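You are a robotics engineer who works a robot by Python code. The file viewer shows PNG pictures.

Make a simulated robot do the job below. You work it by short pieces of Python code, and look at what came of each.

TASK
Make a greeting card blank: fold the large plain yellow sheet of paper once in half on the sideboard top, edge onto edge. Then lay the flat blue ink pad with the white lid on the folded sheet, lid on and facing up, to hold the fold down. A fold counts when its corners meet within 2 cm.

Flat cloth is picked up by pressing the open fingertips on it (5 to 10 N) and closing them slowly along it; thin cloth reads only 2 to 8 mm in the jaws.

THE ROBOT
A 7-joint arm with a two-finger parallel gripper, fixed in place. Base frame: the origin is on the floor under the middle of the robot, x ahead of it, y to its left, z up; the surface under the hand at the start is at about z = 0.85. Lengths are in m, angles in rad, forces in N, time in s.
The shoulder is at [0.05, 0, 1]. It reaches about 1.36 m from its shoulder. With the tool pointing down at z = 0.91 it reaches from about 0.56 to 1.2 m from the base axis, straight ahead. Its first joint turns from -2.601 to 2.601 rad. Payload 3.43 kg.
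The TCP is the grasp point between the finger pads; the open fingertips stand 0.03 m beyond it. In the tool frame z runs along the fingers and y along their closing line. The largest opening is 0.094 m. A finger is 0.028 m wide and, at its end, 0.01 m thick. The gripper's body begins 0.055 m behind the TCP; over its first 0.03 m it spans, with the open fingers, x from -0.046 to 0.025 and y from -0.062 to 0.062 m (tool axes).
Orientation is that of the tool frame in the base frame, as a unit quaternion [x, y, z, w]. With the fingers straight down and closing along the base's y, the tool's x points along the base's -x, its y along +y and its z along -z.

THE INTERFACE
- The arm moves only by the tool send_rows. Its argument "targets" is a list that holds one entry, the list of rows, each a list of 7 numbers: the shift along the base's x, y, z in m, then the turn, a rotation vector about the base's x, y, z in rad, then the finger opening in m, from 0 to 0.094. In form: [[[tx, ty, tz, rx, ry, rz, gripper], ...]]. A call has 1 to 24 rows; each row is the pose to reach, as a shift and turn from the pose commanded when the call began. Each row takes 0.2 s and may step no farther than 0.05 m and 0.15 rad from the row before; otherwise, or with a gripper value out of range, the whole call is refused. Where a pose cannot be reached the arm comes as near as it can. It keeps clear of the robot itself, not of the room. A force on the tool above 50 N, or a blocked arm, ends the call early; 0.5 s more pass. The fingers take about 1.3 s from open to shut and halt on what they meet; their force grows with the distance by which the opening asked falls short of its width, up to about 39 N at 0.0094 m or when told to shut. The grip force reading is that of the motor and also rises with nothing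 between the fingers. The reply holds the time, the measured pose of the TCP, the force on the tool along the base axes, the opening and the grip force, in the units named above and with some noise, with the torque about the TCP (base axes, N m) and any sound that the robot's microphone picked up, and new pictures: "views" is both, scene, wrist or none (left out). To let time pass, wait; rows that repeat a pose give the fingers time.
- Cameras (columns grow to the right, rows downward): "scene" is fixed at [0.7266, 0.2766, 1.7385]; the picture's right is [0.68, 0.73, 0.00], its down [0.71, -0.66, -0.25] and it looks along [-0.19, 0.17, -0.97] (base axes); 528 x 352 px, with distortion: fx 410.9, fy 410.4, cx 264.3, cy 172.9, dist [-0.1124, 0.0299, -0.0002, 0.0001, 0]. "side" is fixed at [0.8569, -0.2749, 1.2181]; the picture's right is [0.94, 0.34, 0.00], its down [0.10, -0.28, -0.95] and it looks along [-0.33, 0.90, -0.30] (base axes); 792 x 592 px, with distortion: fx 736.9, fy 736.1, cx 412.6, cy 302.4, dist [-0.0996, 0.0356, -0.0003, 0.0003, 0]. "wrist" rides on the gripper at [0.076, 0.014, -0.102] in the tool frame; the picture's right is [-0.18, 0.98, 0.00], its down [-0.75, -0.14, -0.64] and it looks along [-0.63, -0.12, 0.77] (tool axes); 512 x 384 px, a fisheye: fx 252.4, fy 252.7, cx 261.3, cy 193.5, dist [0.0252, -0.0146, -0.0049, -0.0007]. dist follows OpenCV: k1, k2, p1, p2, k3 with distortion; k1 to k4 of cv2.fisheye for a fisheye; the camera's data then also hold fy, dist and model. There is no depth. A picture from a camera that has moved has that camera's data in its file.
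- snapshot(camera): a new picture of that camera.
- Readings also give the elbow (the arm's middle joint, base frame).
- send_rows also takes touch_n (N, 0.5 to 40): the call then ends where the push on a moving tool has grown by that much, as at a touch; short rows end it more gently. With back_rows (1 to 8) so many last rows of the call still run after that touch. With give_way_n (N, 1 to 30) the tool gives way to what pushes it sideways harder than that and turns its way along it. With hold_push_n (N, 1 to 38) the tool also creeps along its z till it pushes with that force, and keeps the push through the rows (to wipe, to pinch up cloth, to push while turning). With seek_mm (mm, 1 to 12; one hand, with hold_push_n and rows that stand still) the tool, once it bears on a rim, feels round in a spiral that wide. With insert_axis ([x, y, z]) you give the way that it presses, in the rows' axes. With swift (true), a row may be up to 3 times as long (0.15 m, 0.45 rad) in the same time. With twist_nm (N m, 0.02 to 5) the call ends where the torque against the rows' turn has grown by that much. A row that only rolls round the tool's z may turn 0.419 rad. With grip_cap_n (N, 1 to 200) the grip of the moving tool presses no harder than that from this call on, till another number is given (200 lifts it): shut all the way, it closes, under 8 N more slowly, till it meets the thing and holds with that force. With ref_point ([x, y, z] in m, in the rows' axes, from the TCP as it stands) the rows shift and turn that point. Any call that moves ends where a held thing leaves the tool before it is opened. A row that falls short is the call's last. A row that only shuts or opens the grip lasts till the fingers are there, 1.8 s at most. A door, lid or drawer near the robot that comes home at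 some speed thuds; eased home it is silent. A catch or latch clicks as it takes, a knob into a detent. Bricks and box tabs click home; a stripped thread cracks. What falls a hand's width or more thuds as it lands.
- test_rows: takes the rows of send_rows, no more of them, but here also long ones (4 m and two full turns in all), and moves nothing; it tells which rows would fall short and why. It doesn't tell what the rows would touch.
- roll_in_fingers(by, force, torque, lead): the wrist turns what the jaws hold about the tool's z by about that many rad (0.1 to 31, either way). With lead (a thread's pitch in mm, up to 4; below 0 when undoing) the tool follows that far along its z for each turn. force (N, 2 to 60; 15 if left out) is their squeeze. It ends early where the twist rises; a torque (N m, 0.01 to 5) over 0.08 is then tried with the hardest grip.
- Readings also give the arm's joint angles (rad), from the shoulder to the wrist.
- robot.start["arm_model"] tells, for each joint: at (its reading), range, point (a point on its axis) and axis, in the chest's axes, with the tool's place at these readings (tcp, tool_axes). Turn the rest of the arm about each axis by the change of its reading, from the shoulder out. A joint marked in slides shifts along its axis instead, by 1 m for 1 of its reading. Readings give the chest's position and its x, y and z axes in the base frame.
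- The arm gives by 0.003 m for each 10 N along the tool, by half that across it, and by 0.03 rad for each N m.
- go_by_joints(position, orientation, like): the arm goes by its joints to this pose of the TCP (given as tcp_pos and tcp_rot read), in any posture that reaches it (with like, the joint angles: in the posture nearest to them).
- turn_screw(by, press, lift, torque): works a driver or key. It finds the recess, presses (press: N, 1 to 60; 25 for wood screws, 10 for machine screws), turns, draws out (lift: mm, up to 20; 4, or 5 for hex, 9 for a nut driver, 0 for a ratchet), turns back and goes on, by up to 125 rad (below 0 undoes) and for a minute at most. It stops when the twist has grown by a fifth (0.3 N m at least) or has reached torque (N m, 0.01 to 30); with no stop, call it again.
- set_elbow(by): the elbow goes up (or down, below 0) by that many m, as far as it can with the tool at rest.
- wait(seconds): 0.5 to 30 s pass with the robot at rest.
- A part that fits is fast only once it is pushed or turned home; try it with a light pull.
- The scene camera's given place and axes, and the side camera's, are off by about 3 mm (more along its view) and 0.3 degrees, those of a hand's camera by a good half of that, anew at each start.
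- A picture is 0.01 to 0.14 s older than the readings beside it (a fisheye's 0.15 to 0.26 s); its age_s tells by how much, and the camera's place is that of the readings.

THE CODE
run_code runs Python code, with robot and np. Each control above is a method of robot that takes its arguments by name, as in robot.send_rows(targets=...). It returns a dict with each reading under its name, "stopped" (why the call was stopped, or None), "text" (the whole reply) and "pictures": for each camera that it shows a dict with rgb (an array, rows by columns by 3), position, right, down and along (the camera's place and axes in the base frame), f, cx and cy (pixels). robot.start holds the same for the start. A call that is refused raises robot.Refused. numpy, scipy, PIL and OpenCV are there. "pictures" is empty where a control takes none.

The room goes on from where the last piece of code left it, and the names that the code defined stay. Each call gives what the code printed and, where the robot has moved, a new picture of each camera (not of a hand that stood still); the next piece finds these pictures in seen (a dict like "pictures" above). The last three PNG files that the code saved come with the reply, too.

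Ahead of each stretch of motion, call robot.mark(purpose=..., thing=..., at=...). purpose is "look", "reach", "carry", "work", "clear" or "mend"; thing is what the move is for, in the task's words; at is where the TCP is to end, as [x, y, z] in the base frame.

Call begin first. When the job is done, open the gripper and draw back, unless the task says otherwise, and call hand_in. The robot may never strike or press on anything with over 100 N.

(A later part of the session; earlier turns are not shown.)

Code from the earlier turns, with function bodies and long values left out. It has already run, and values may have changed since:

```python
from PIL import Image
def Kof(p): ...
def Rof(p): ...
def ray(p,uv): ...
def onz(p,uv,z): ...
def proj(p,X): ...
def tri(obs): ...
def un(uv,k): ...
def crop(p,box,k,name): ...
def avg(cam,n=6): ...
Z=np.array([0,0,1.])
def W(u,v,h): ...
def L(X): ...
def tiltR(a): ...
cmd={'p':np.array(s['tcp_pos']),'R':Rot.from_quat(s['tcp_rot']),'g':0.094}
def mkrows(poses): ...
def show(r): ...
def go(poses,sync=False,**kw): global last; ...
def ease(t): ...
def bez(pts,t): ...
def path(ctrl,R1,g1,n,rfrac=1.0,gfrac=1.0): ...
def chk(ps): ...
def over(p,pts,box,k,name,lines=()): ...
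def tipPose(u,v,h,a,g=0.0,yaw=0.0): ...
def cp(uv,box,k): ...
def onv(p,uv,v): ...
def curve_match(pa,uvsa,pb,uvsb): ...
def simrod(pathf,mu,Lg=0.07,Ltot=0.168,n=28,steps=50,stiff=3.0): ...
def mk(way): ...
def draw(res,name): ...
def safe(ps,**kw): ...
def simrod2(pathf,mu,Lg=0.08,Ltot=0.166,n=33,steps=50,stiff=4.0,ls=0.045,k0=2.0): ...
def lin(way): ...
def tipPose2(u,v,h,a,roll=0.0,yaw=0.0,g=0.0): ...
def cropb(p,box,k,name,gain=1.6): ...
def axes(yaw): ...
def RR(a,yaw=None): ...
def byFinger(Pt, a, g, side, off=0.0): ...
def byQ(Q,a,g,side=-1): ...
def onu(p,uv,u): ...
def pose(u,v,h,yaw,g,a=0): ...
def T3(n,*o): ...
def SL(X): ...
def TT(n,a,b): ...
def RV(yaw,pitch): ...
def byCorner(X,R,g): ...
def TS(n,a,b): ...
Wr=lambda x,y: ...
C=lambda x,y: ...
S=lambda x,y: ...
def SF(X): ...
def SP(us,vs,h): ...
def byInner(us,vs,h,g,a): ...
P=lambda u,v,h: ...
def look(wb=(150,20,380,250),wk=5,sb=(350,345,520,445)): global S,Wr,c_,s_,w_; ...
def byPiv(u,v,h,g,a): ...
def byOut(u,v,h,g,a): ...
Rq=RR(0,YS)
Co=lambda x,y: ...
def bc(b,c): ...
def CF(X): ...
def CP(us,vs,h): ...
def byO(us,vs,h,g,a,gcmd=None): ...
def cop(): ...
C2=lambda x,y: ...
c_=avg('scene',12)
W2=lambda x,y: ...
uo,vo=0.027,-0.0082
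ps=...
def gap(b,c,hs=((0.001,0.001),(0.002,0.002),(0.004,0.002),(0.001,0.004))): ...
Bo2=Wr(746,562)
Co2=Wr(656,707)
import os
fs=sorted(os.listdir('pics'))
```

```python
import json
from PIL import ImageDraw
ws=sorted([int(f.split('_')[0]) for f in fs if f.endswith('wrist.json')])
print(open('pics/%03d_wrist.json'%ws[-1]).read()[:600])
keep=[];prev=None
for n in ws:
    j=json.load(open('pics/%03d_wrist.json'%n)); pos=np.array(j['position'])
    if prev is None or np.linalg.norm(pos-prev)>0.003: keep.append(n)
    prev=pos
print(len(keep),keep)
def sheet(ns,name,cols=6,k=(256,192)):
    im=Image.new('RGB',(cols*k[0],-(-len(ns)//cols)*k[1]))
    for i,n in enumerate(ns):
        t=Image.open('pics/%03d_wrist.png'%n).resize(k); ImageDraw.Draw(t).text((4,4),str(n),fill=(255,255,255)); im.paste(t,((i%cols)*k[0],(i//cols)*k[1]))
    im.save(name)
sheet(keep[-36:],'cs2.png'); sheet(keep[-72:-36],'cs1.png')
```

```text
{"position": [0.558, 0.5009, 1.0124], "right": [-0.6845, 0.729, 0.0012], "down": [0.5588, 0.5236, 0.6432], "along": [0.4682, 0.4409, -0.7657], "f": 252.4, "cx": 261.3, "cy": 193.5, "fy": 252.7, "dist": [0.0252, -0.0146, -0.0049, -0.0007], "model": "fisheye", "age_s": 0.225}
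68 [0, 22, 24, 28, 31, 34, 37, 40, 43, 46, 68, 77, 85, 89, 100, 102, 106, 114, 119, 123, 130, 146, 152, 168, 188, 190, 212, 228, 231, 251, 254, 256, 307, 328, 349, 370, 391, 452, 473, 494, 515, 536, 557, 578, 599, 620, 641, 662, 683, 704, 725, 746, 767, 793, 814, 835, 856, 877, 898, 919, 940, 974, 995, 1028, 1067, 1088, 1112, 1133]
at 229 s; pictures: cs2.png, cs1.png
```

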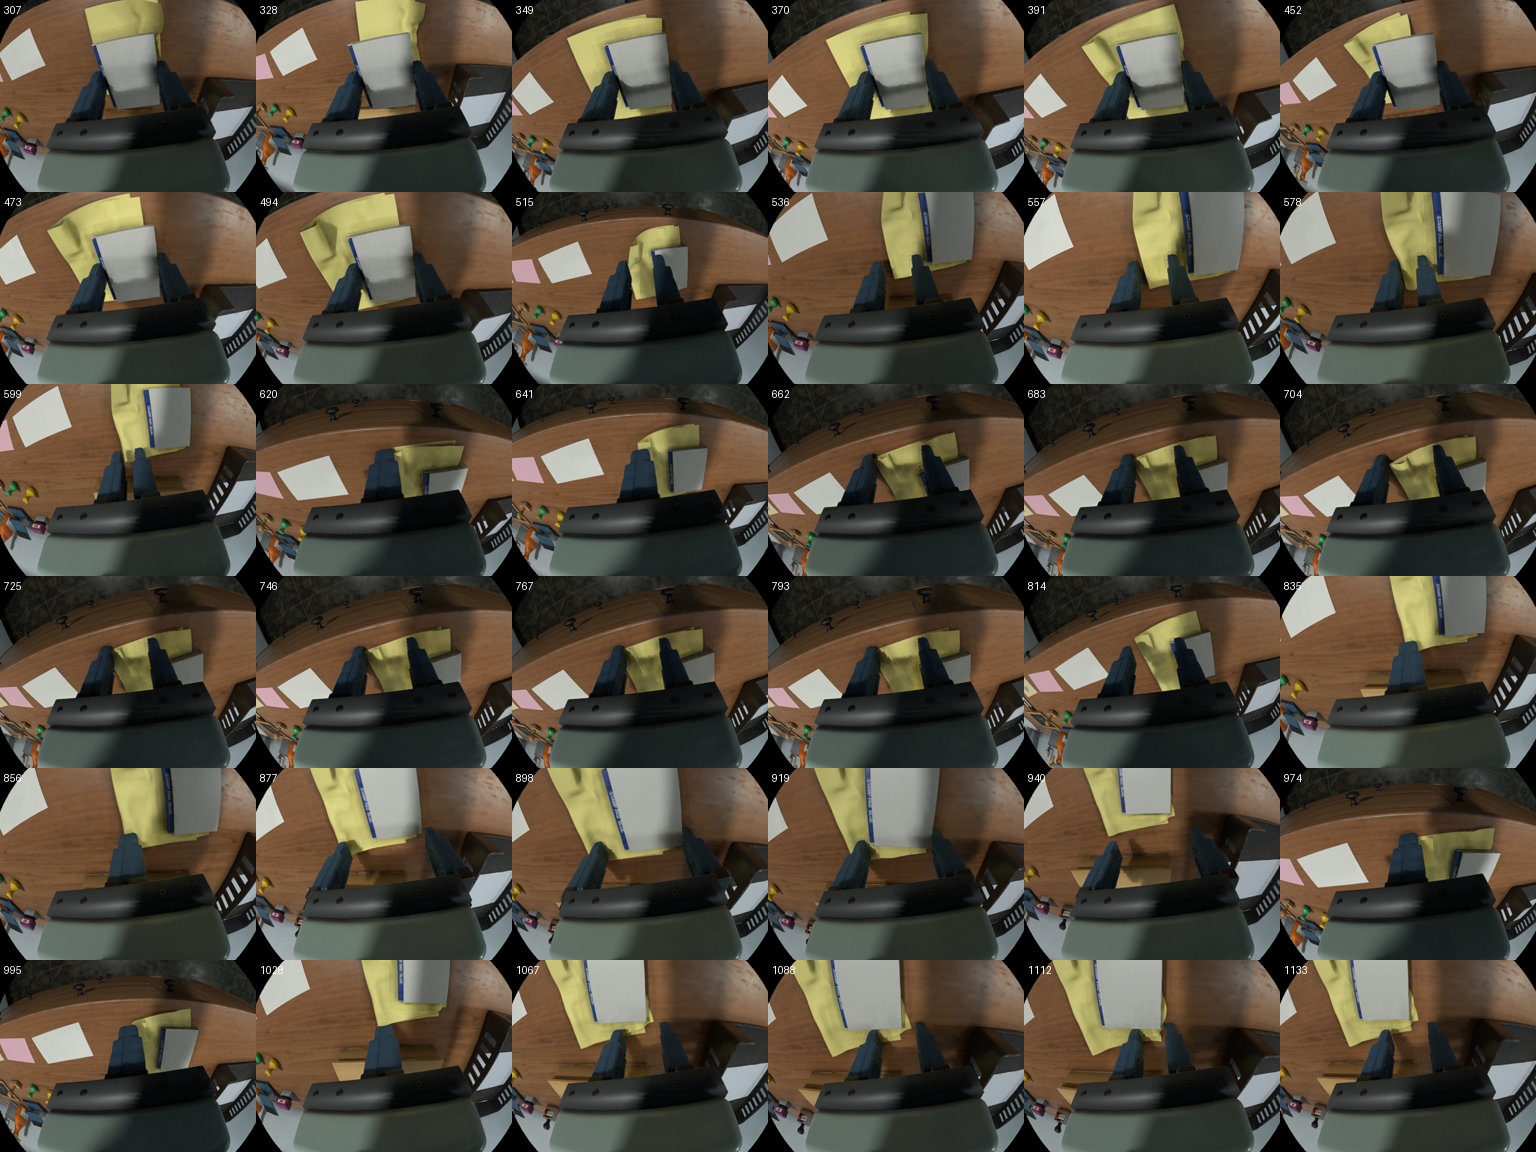

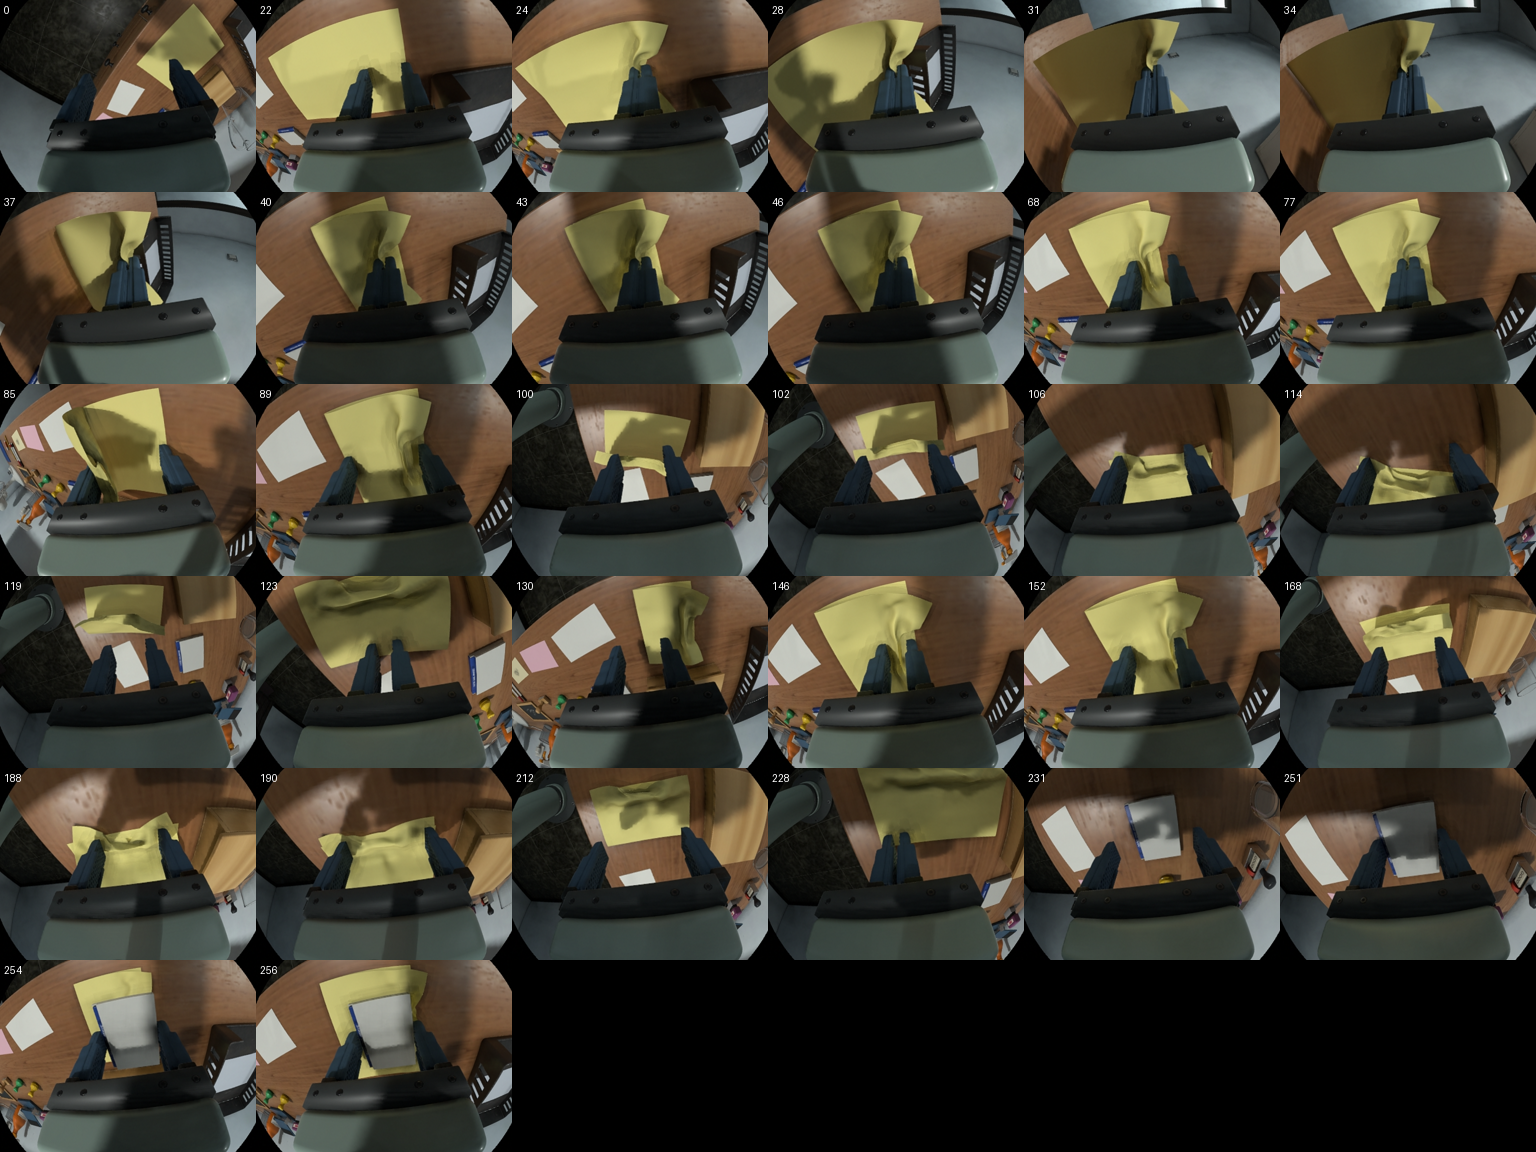

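```python
def big(n,cam,box,k,name,g=1.4):
    a_=np.array(Image.open('pics/%03d_%s.png'%(n,cam)).convert('RGB')).astype(float)
    return Image.fromarray(np.clip(a_*g,0,255).astype(np.uint8)).crop(box).resize(((box[2]-box[0])*k,(box[3]-box[1])*k),Image.BICUBIC)
ss=sorted([int(f.split('_')[0]) for f in fs if f.endswith('side.json')])
near=lambda n,l:min(l,key=lambda x:abs(x-n))
im=Image.new('RGB',(1500,1500))
for i,n in enumerate((307,328,452,473,515,641)):
    im.paste(big(near(n,ss),'side',(345,330,533,455),4,''),((i%2)*750,(i//2)*500))
im.save('a1.png')
big(995,'wrist',(250,80,420,220),8,'').save('a2.png')
big(212,'wrist',(120,0,380,180),5,'').save('a3.png')
```

```text
at 229 s; pictures: a1.png, a2.png, a3.png
```

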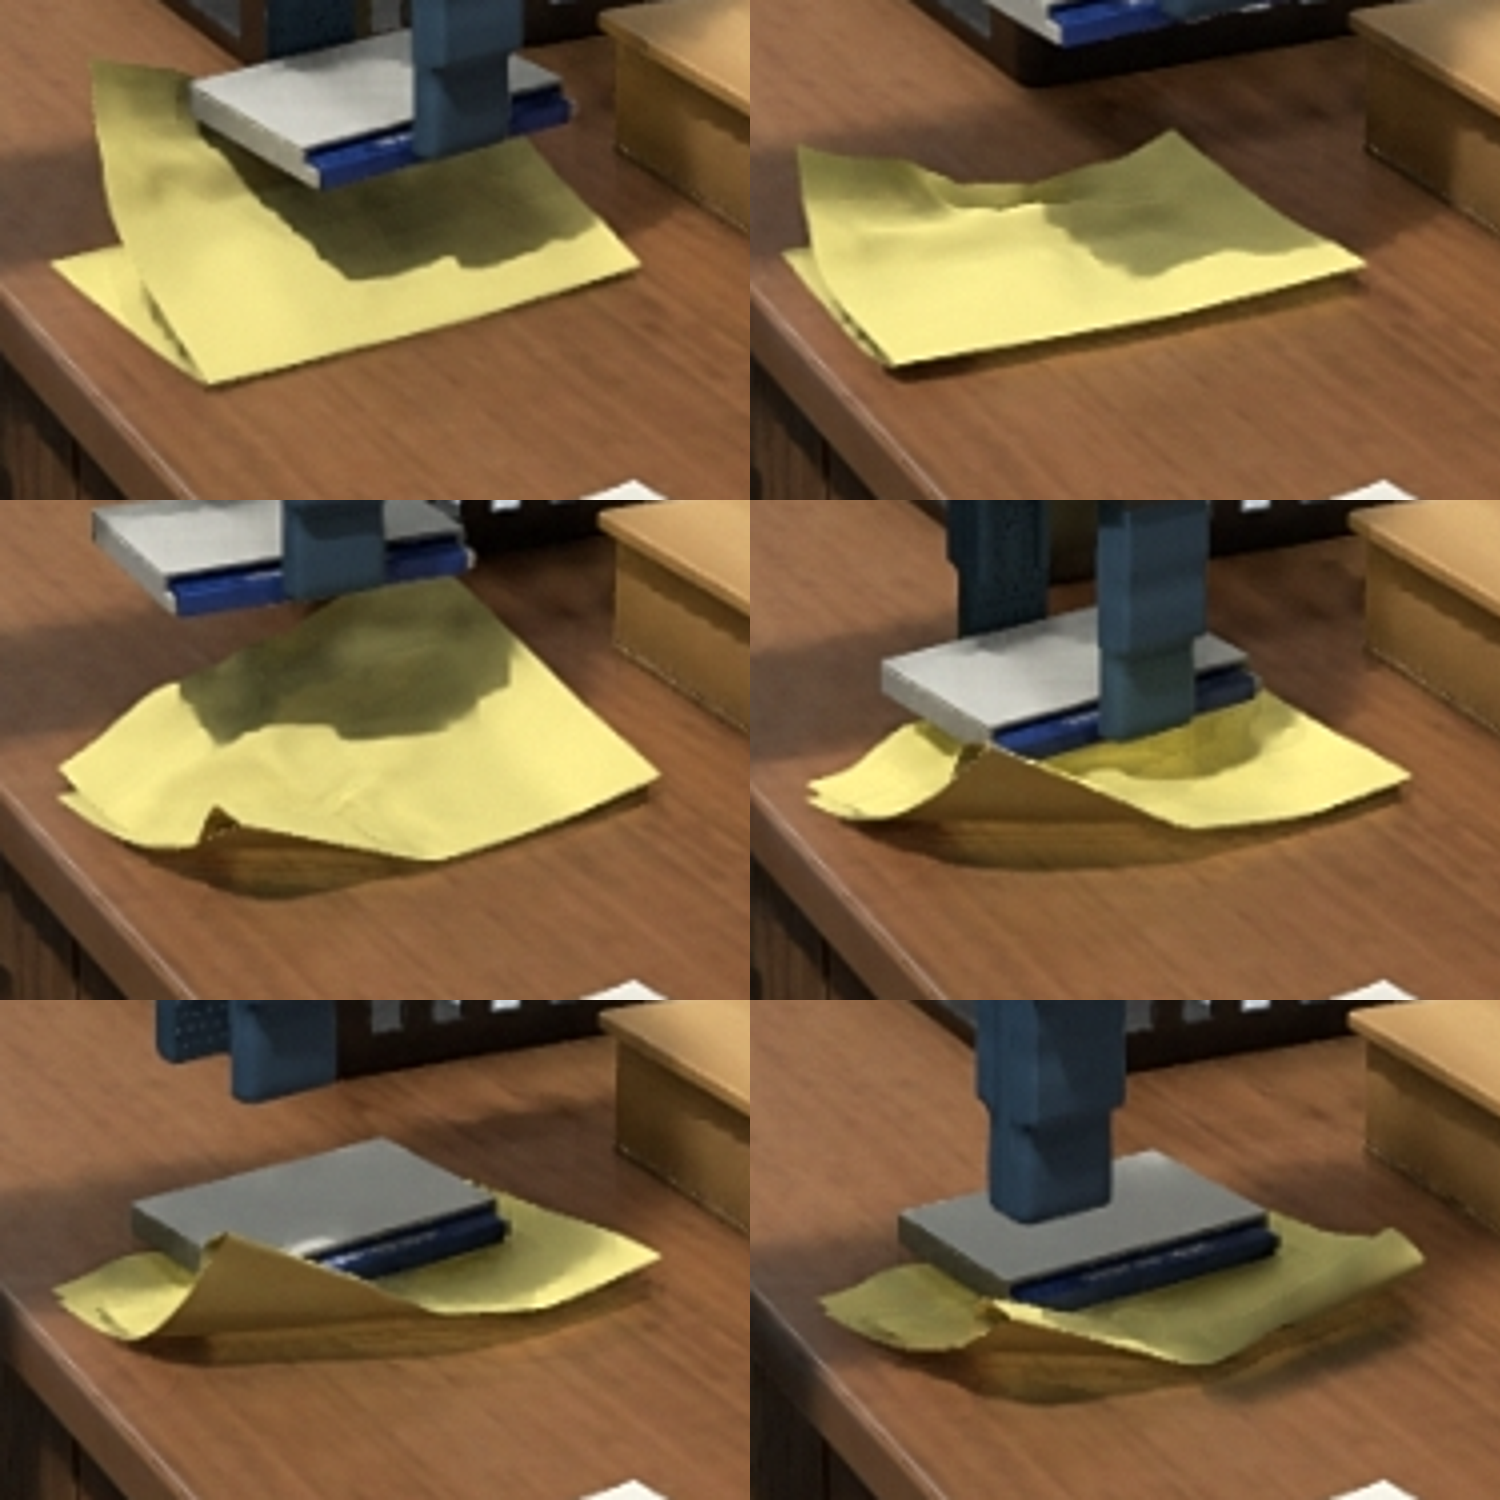

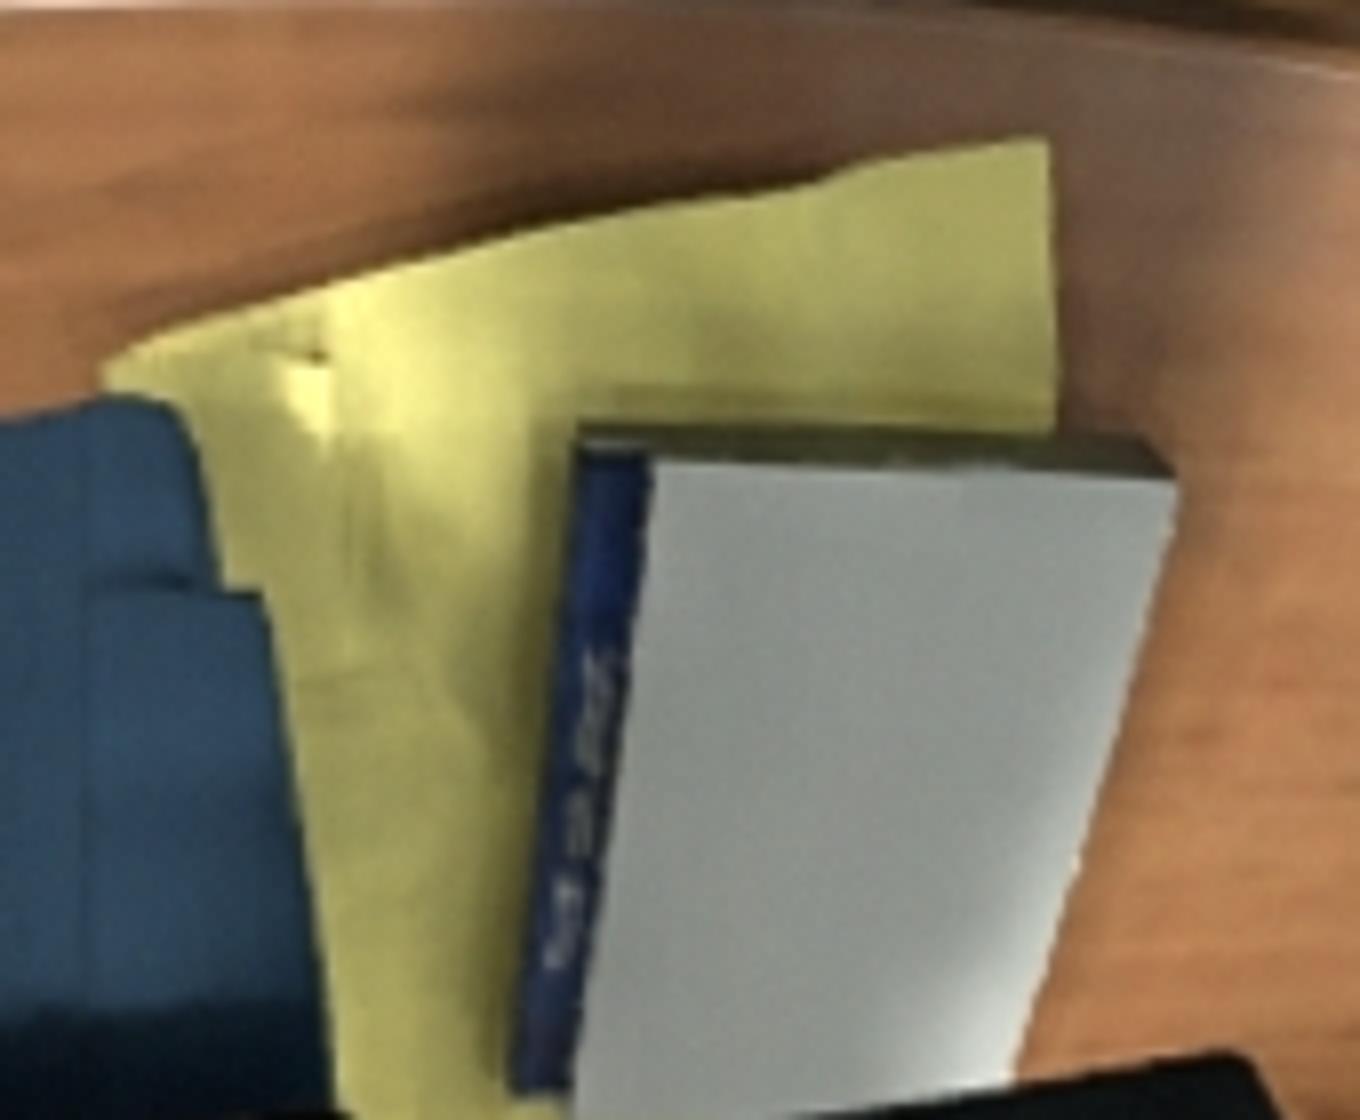

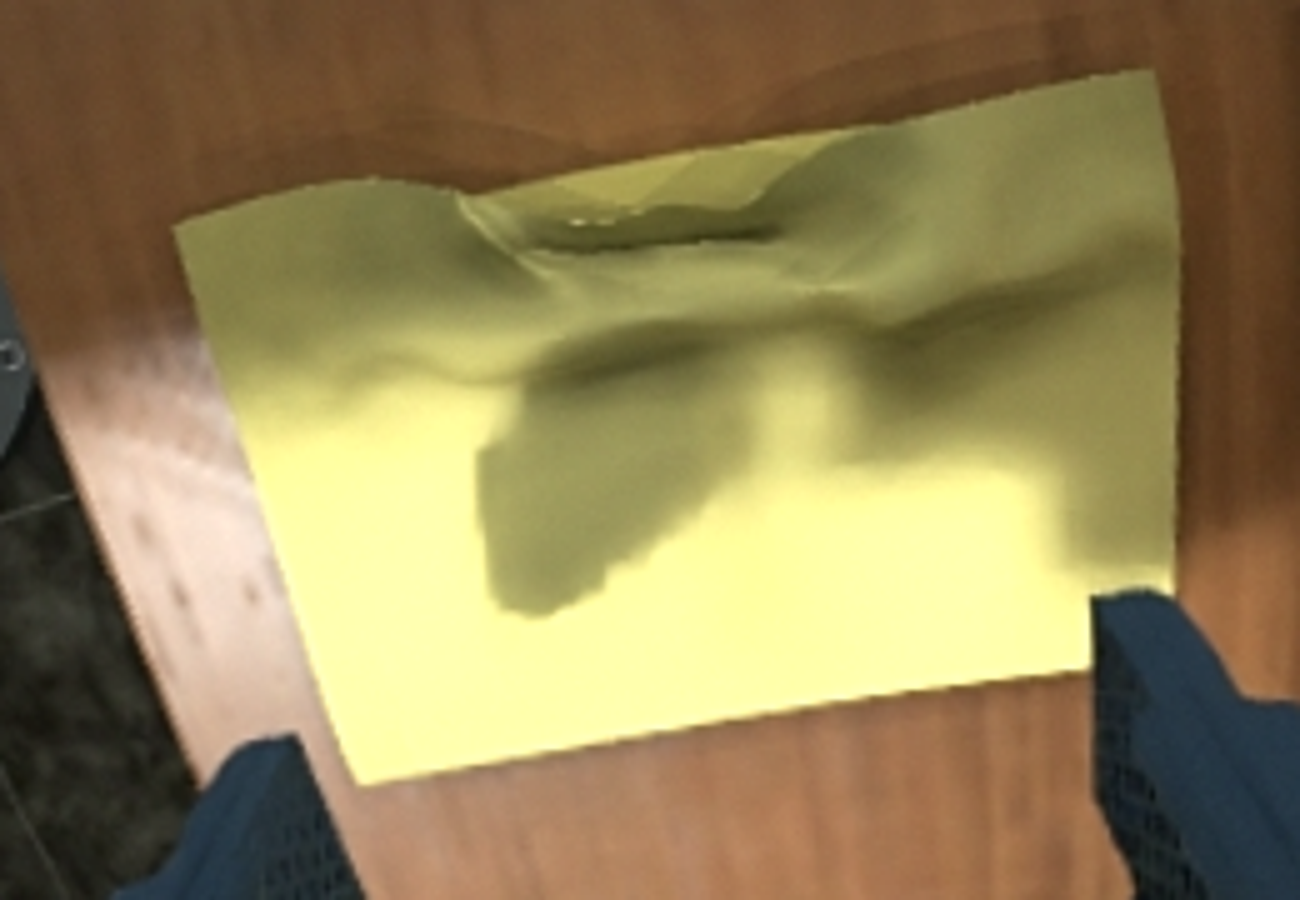

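```python
from scipy.ndimage import map_coordinates
def fitline(p,a_,b_,n=14,half=2.6):
    im=p['rgb'].astype(float); y=im[...,1]   # green channel: paper bright, wood dark
    a_=np.array(a_,float);b_=np.array(b_,float);d=(b_-a_)/np.linalg.norm(b_-a_);nn=np.array([-d[1],d[0]])
    pts=[]
    for t in np.linspace(0,1,n):
        q=a_+(b_-a_)*t; s=np.linspace(-half,half,53); xy=q[None]+s[:,None]*nn
        v=map_coordinates(y,[xy[:,1],xy[:,0]],order=3)
        mid=(v[:6].mean()+v[-6:].mean())/2; k=np.where(np.diff(np.sign(v-mid)))[0]
        if len(k): k=k[np.argmin(abs(k-26))]; pts.append(q+nn*(s[k]+(mid-v[k])/(v[k+1]-v[k])*(s[1]-s[0])))
    pts=np.array(pts);c=pts.mean(0);dd=np.linalg.svd(pts-c)[2][0];return c,dd
def corner(p,l1,l2):
    c1,d1=fitline(p,*l1);c2,d2=fitline(p,*l2);t=np.linalg.solve(np.c_[d1,-d2],c2-c1);return c1+t[0]*d1
wv1=avg('wrist',10); f=lambda x,y:cp((x,y),(170,40),7)
B1=corner(wv1,(f(737,490),f(743,545)),(f(690,577),f(730,567)))
C1=corner(wv1,(f(644,655),f(652,692)),(f(560,724),f(640,709)))
print(B1,Bo2[1],C1,Co2[1]); gap((wv1,B1),(wv1,C1))
```

```text
[276.2693 120.2121] (276.1428571428571, 119.85714285714286) [262.5287 140.4529] (263.2857142857143, 140.57142857142856)
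0.001 0.001 [-0.0111 -0.0137  0.001 ] [0.001  0.0003 0.001 ] [-0.0121 -0.014   0.    ] 0.0185
0.002 0.002 [-0.0111 -0.0141  0.002 ] [ 0.0009 -0.0002  0.002 ] [-0.012  -0.0139  0.    ] 0.0184
0.004 0.002 [-0.0112 -0.015   0.004 ] [ 0.0009 -0.0002  0.002 ] [-0.0121 -0.0148  0.002 ] 0.0192
0.001 0.004 [-0.0111 -0.0137  0.001 ] [ 0.0007 -0.0013  0.004 ] [-0.0118 -0.0124 -0.003 ] 0.0174
at 229 s; pictures: none, as the robot has not moved
```

```python
end=P(0.066,0.158,0.125)
robot.mark(purpose='clear',thing='yellow sheet of paper and blue ink pad',at=[float(x) for x in end])
r=safe(path([cmd['p']+Z*0.06,end],Rq,0.094,7))
look(wb=(190,0,320,100),wk=10)
```

```text
max step 0.022824629542371074 0.0
t 230.8 stop None tcp [0.6525, 0.5863, 1.0054] tipL [0.0662 0.1585 0.1254] F [0.1, -0.1, -0.5] T [0.0, 0.02, 0.01] w 0.0936 gf 0.0 q [-0.771, 1.81, 0.182, 0.182, 0.002, -1.808, -0.166]
at 231 s; pictures: scene, wrist, side, s.png, w.png, c.png
```

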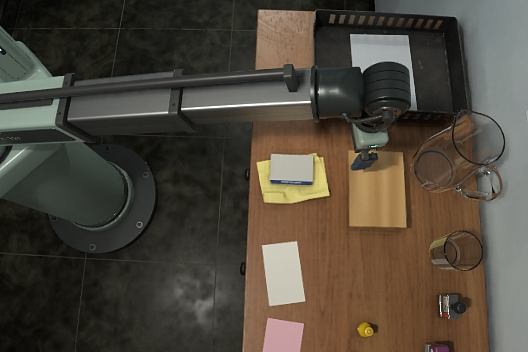

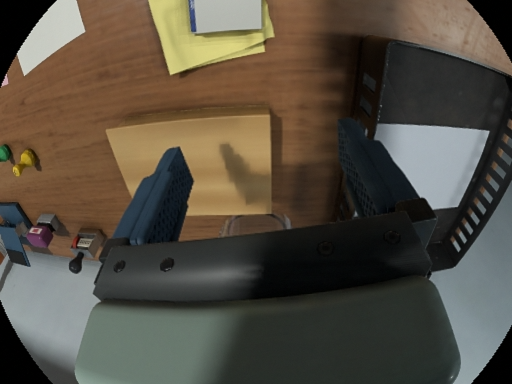

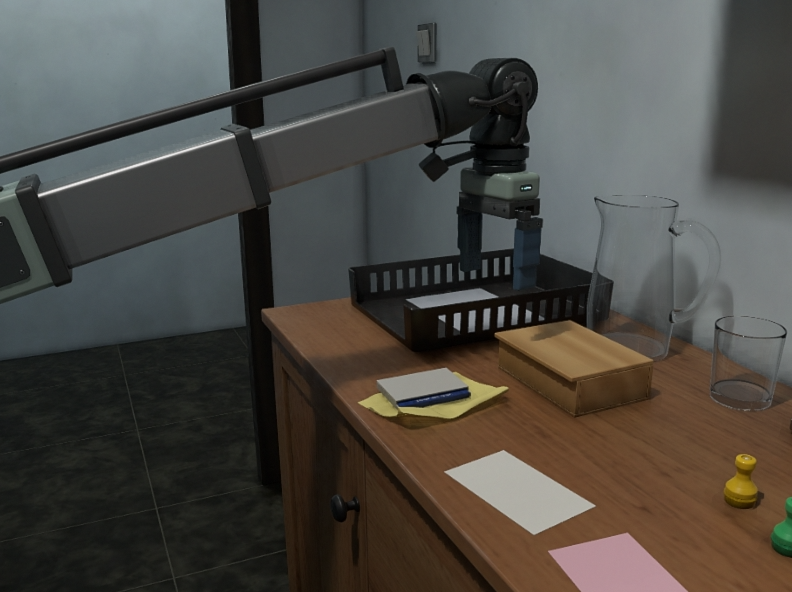

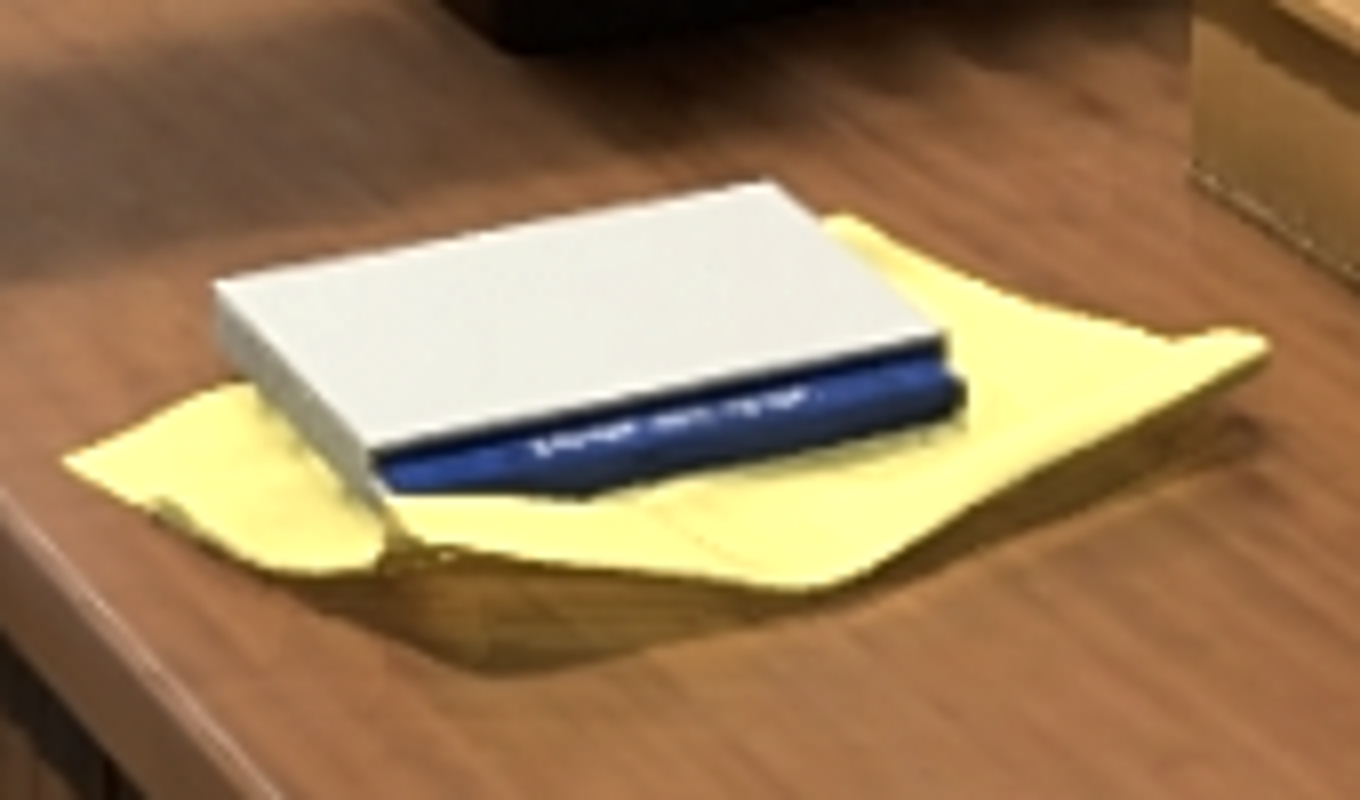

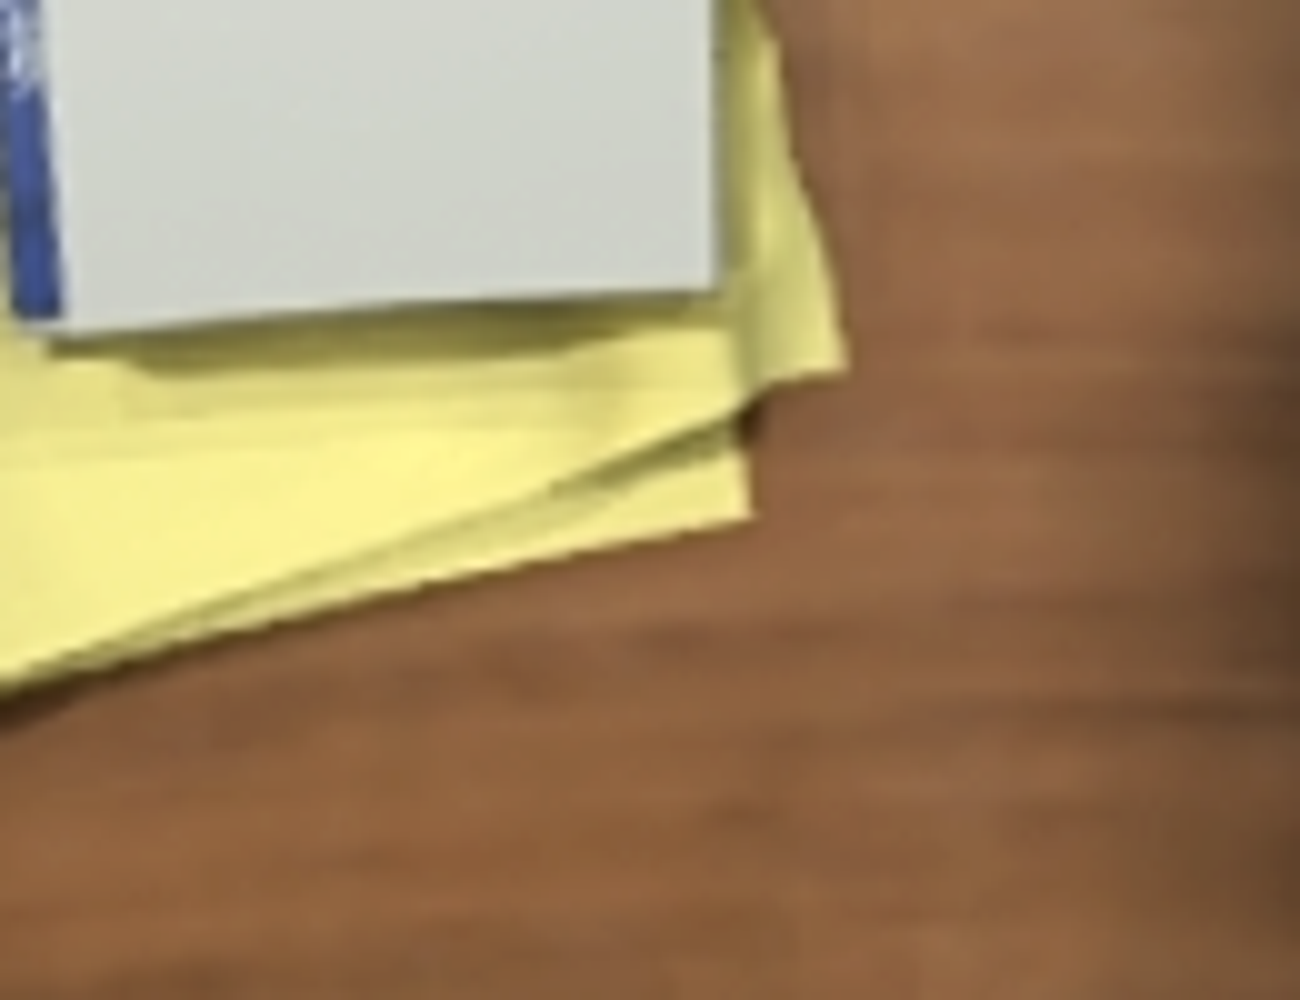

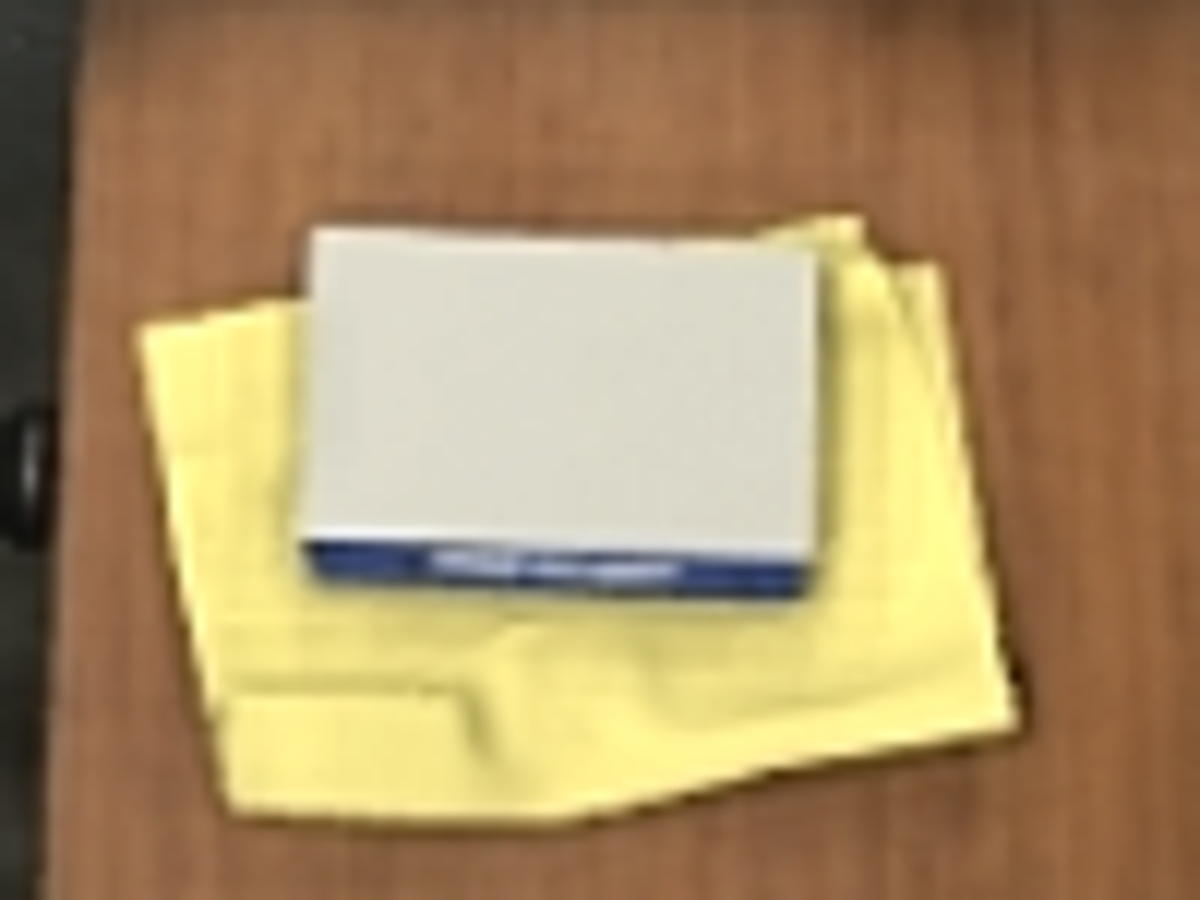

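```python
wv2=avg('wrist',10); f=lambda x,y:cp((x,y),(190,0),10)
B2=corner(wv2,(f(830,275),f(843,345)),(f(790,380),f(825,374)))
C2_=corner(wv2,(f(745,468),f(750,498)),(f(600,548),f(725,523)))
gap((wv2,B2),(wv2,C2_))
Bn=T3('B',(wv1,B1),(wv2,B2));Cn=T3('C',(wv1,C1),(wv2,C2_));print('B-C 3D',np.linalg.norm(Bn-Cn),CF(Bn)-CF(Cn))
print('scene:');gap(C(864,214),C(940,263),hs=((0.001,0.001),))
Cs=onz(*C(940,263),0.851);As=onz(*C(137,327),0.852);print('A rel C',CF(As)-CF(Cs),np.linalg.norm(As-Cs))
T3('K1',S(425,548),C(228,808));T3('K2',S(1272,345),C(1020,725))
j=json.load(open('pics/000_scene.json'))
a0=Image.open('pics/000_scene.png').convert('RGB').resize((1056,704));a1=Image.fromarray(c_['rgb']).resize((1056,704))
im=Image.new('RGB',(1056,1408));im.paste(a0,(0,0));im.paste(a1,(0,704));im.save('cmp.png')
```

```text
0.001 0.001 [-0.0094 -0.013   0.001 ] [0.0021 0.0006 0.001 ] [-0.0115 -0.0136  0.    ] 0.0177
0.002 0.002 [-0.0094 -0.0131  0.002 ] [0.0021 0.0004 0.002 ] [-0.0115 -0.0135  0.    ] 0.0177
0.004 0.002 [-0.0093 -0.0133  0.004 ] [0.0021 0.0004 0.002 ] [-0.0114 -0.0137  0.002 ] 0.0179
0.001 0.004 [-0.0094 -0.013   0.001 ] [0.002  0.0001 0.004 ] [-0.0114 -0.0131 -0.003 ] 0.0177
B [ 0.0551  0.1019 -0.0016] [0.0008, 0.0008]
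C [ 0.0641  0.1174 -0.0001] [0.0005, 0.0005]
B-C 3D 0.018005811722356695 [-0.0119 -0.0135 -0.0015]
scene:
0.001 0.001 [-0.0111 -0.0156  0.001 ] [ 0.     -0.0027  0.001 ] [-0.0111 -0.0129  0.    ] 0.0171
A rel C [-0.0038 -0.1518  0.001 ] 0.15183608452643046
K1 [ 0.1837 -0.0101  0.0247] [0.0001, 0.0001]
K2 [0.1553 0.1318 0.0185] [0.0013, 0.0013]
at 231 s; pictures: cmp.png
```

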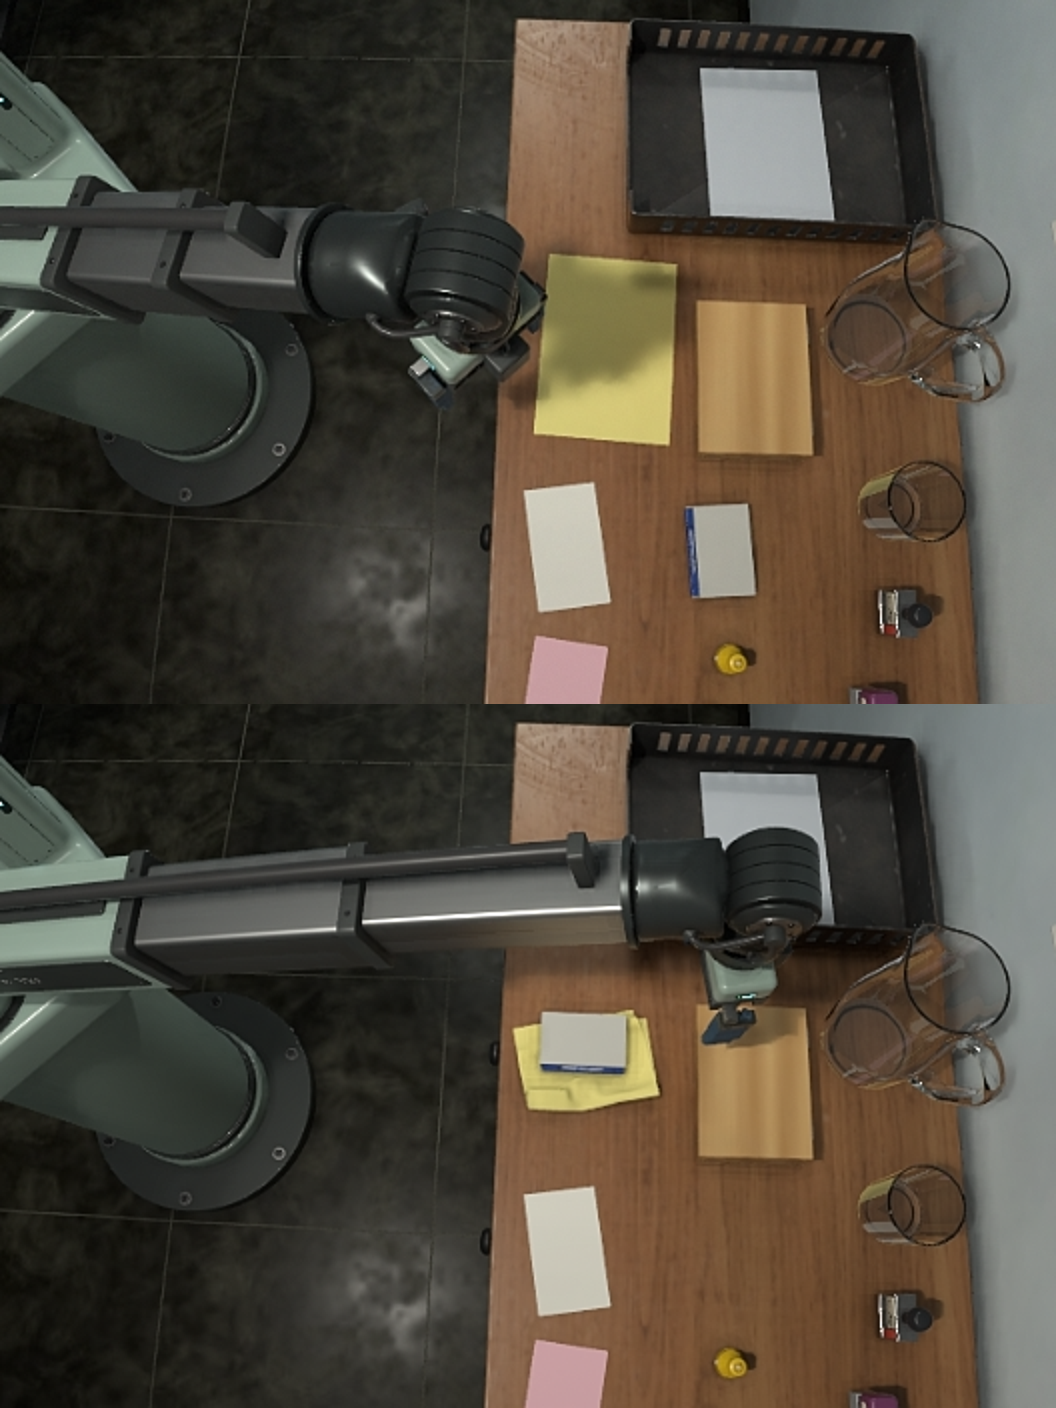

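Request:
hand_in()

```text
Handed in.
```

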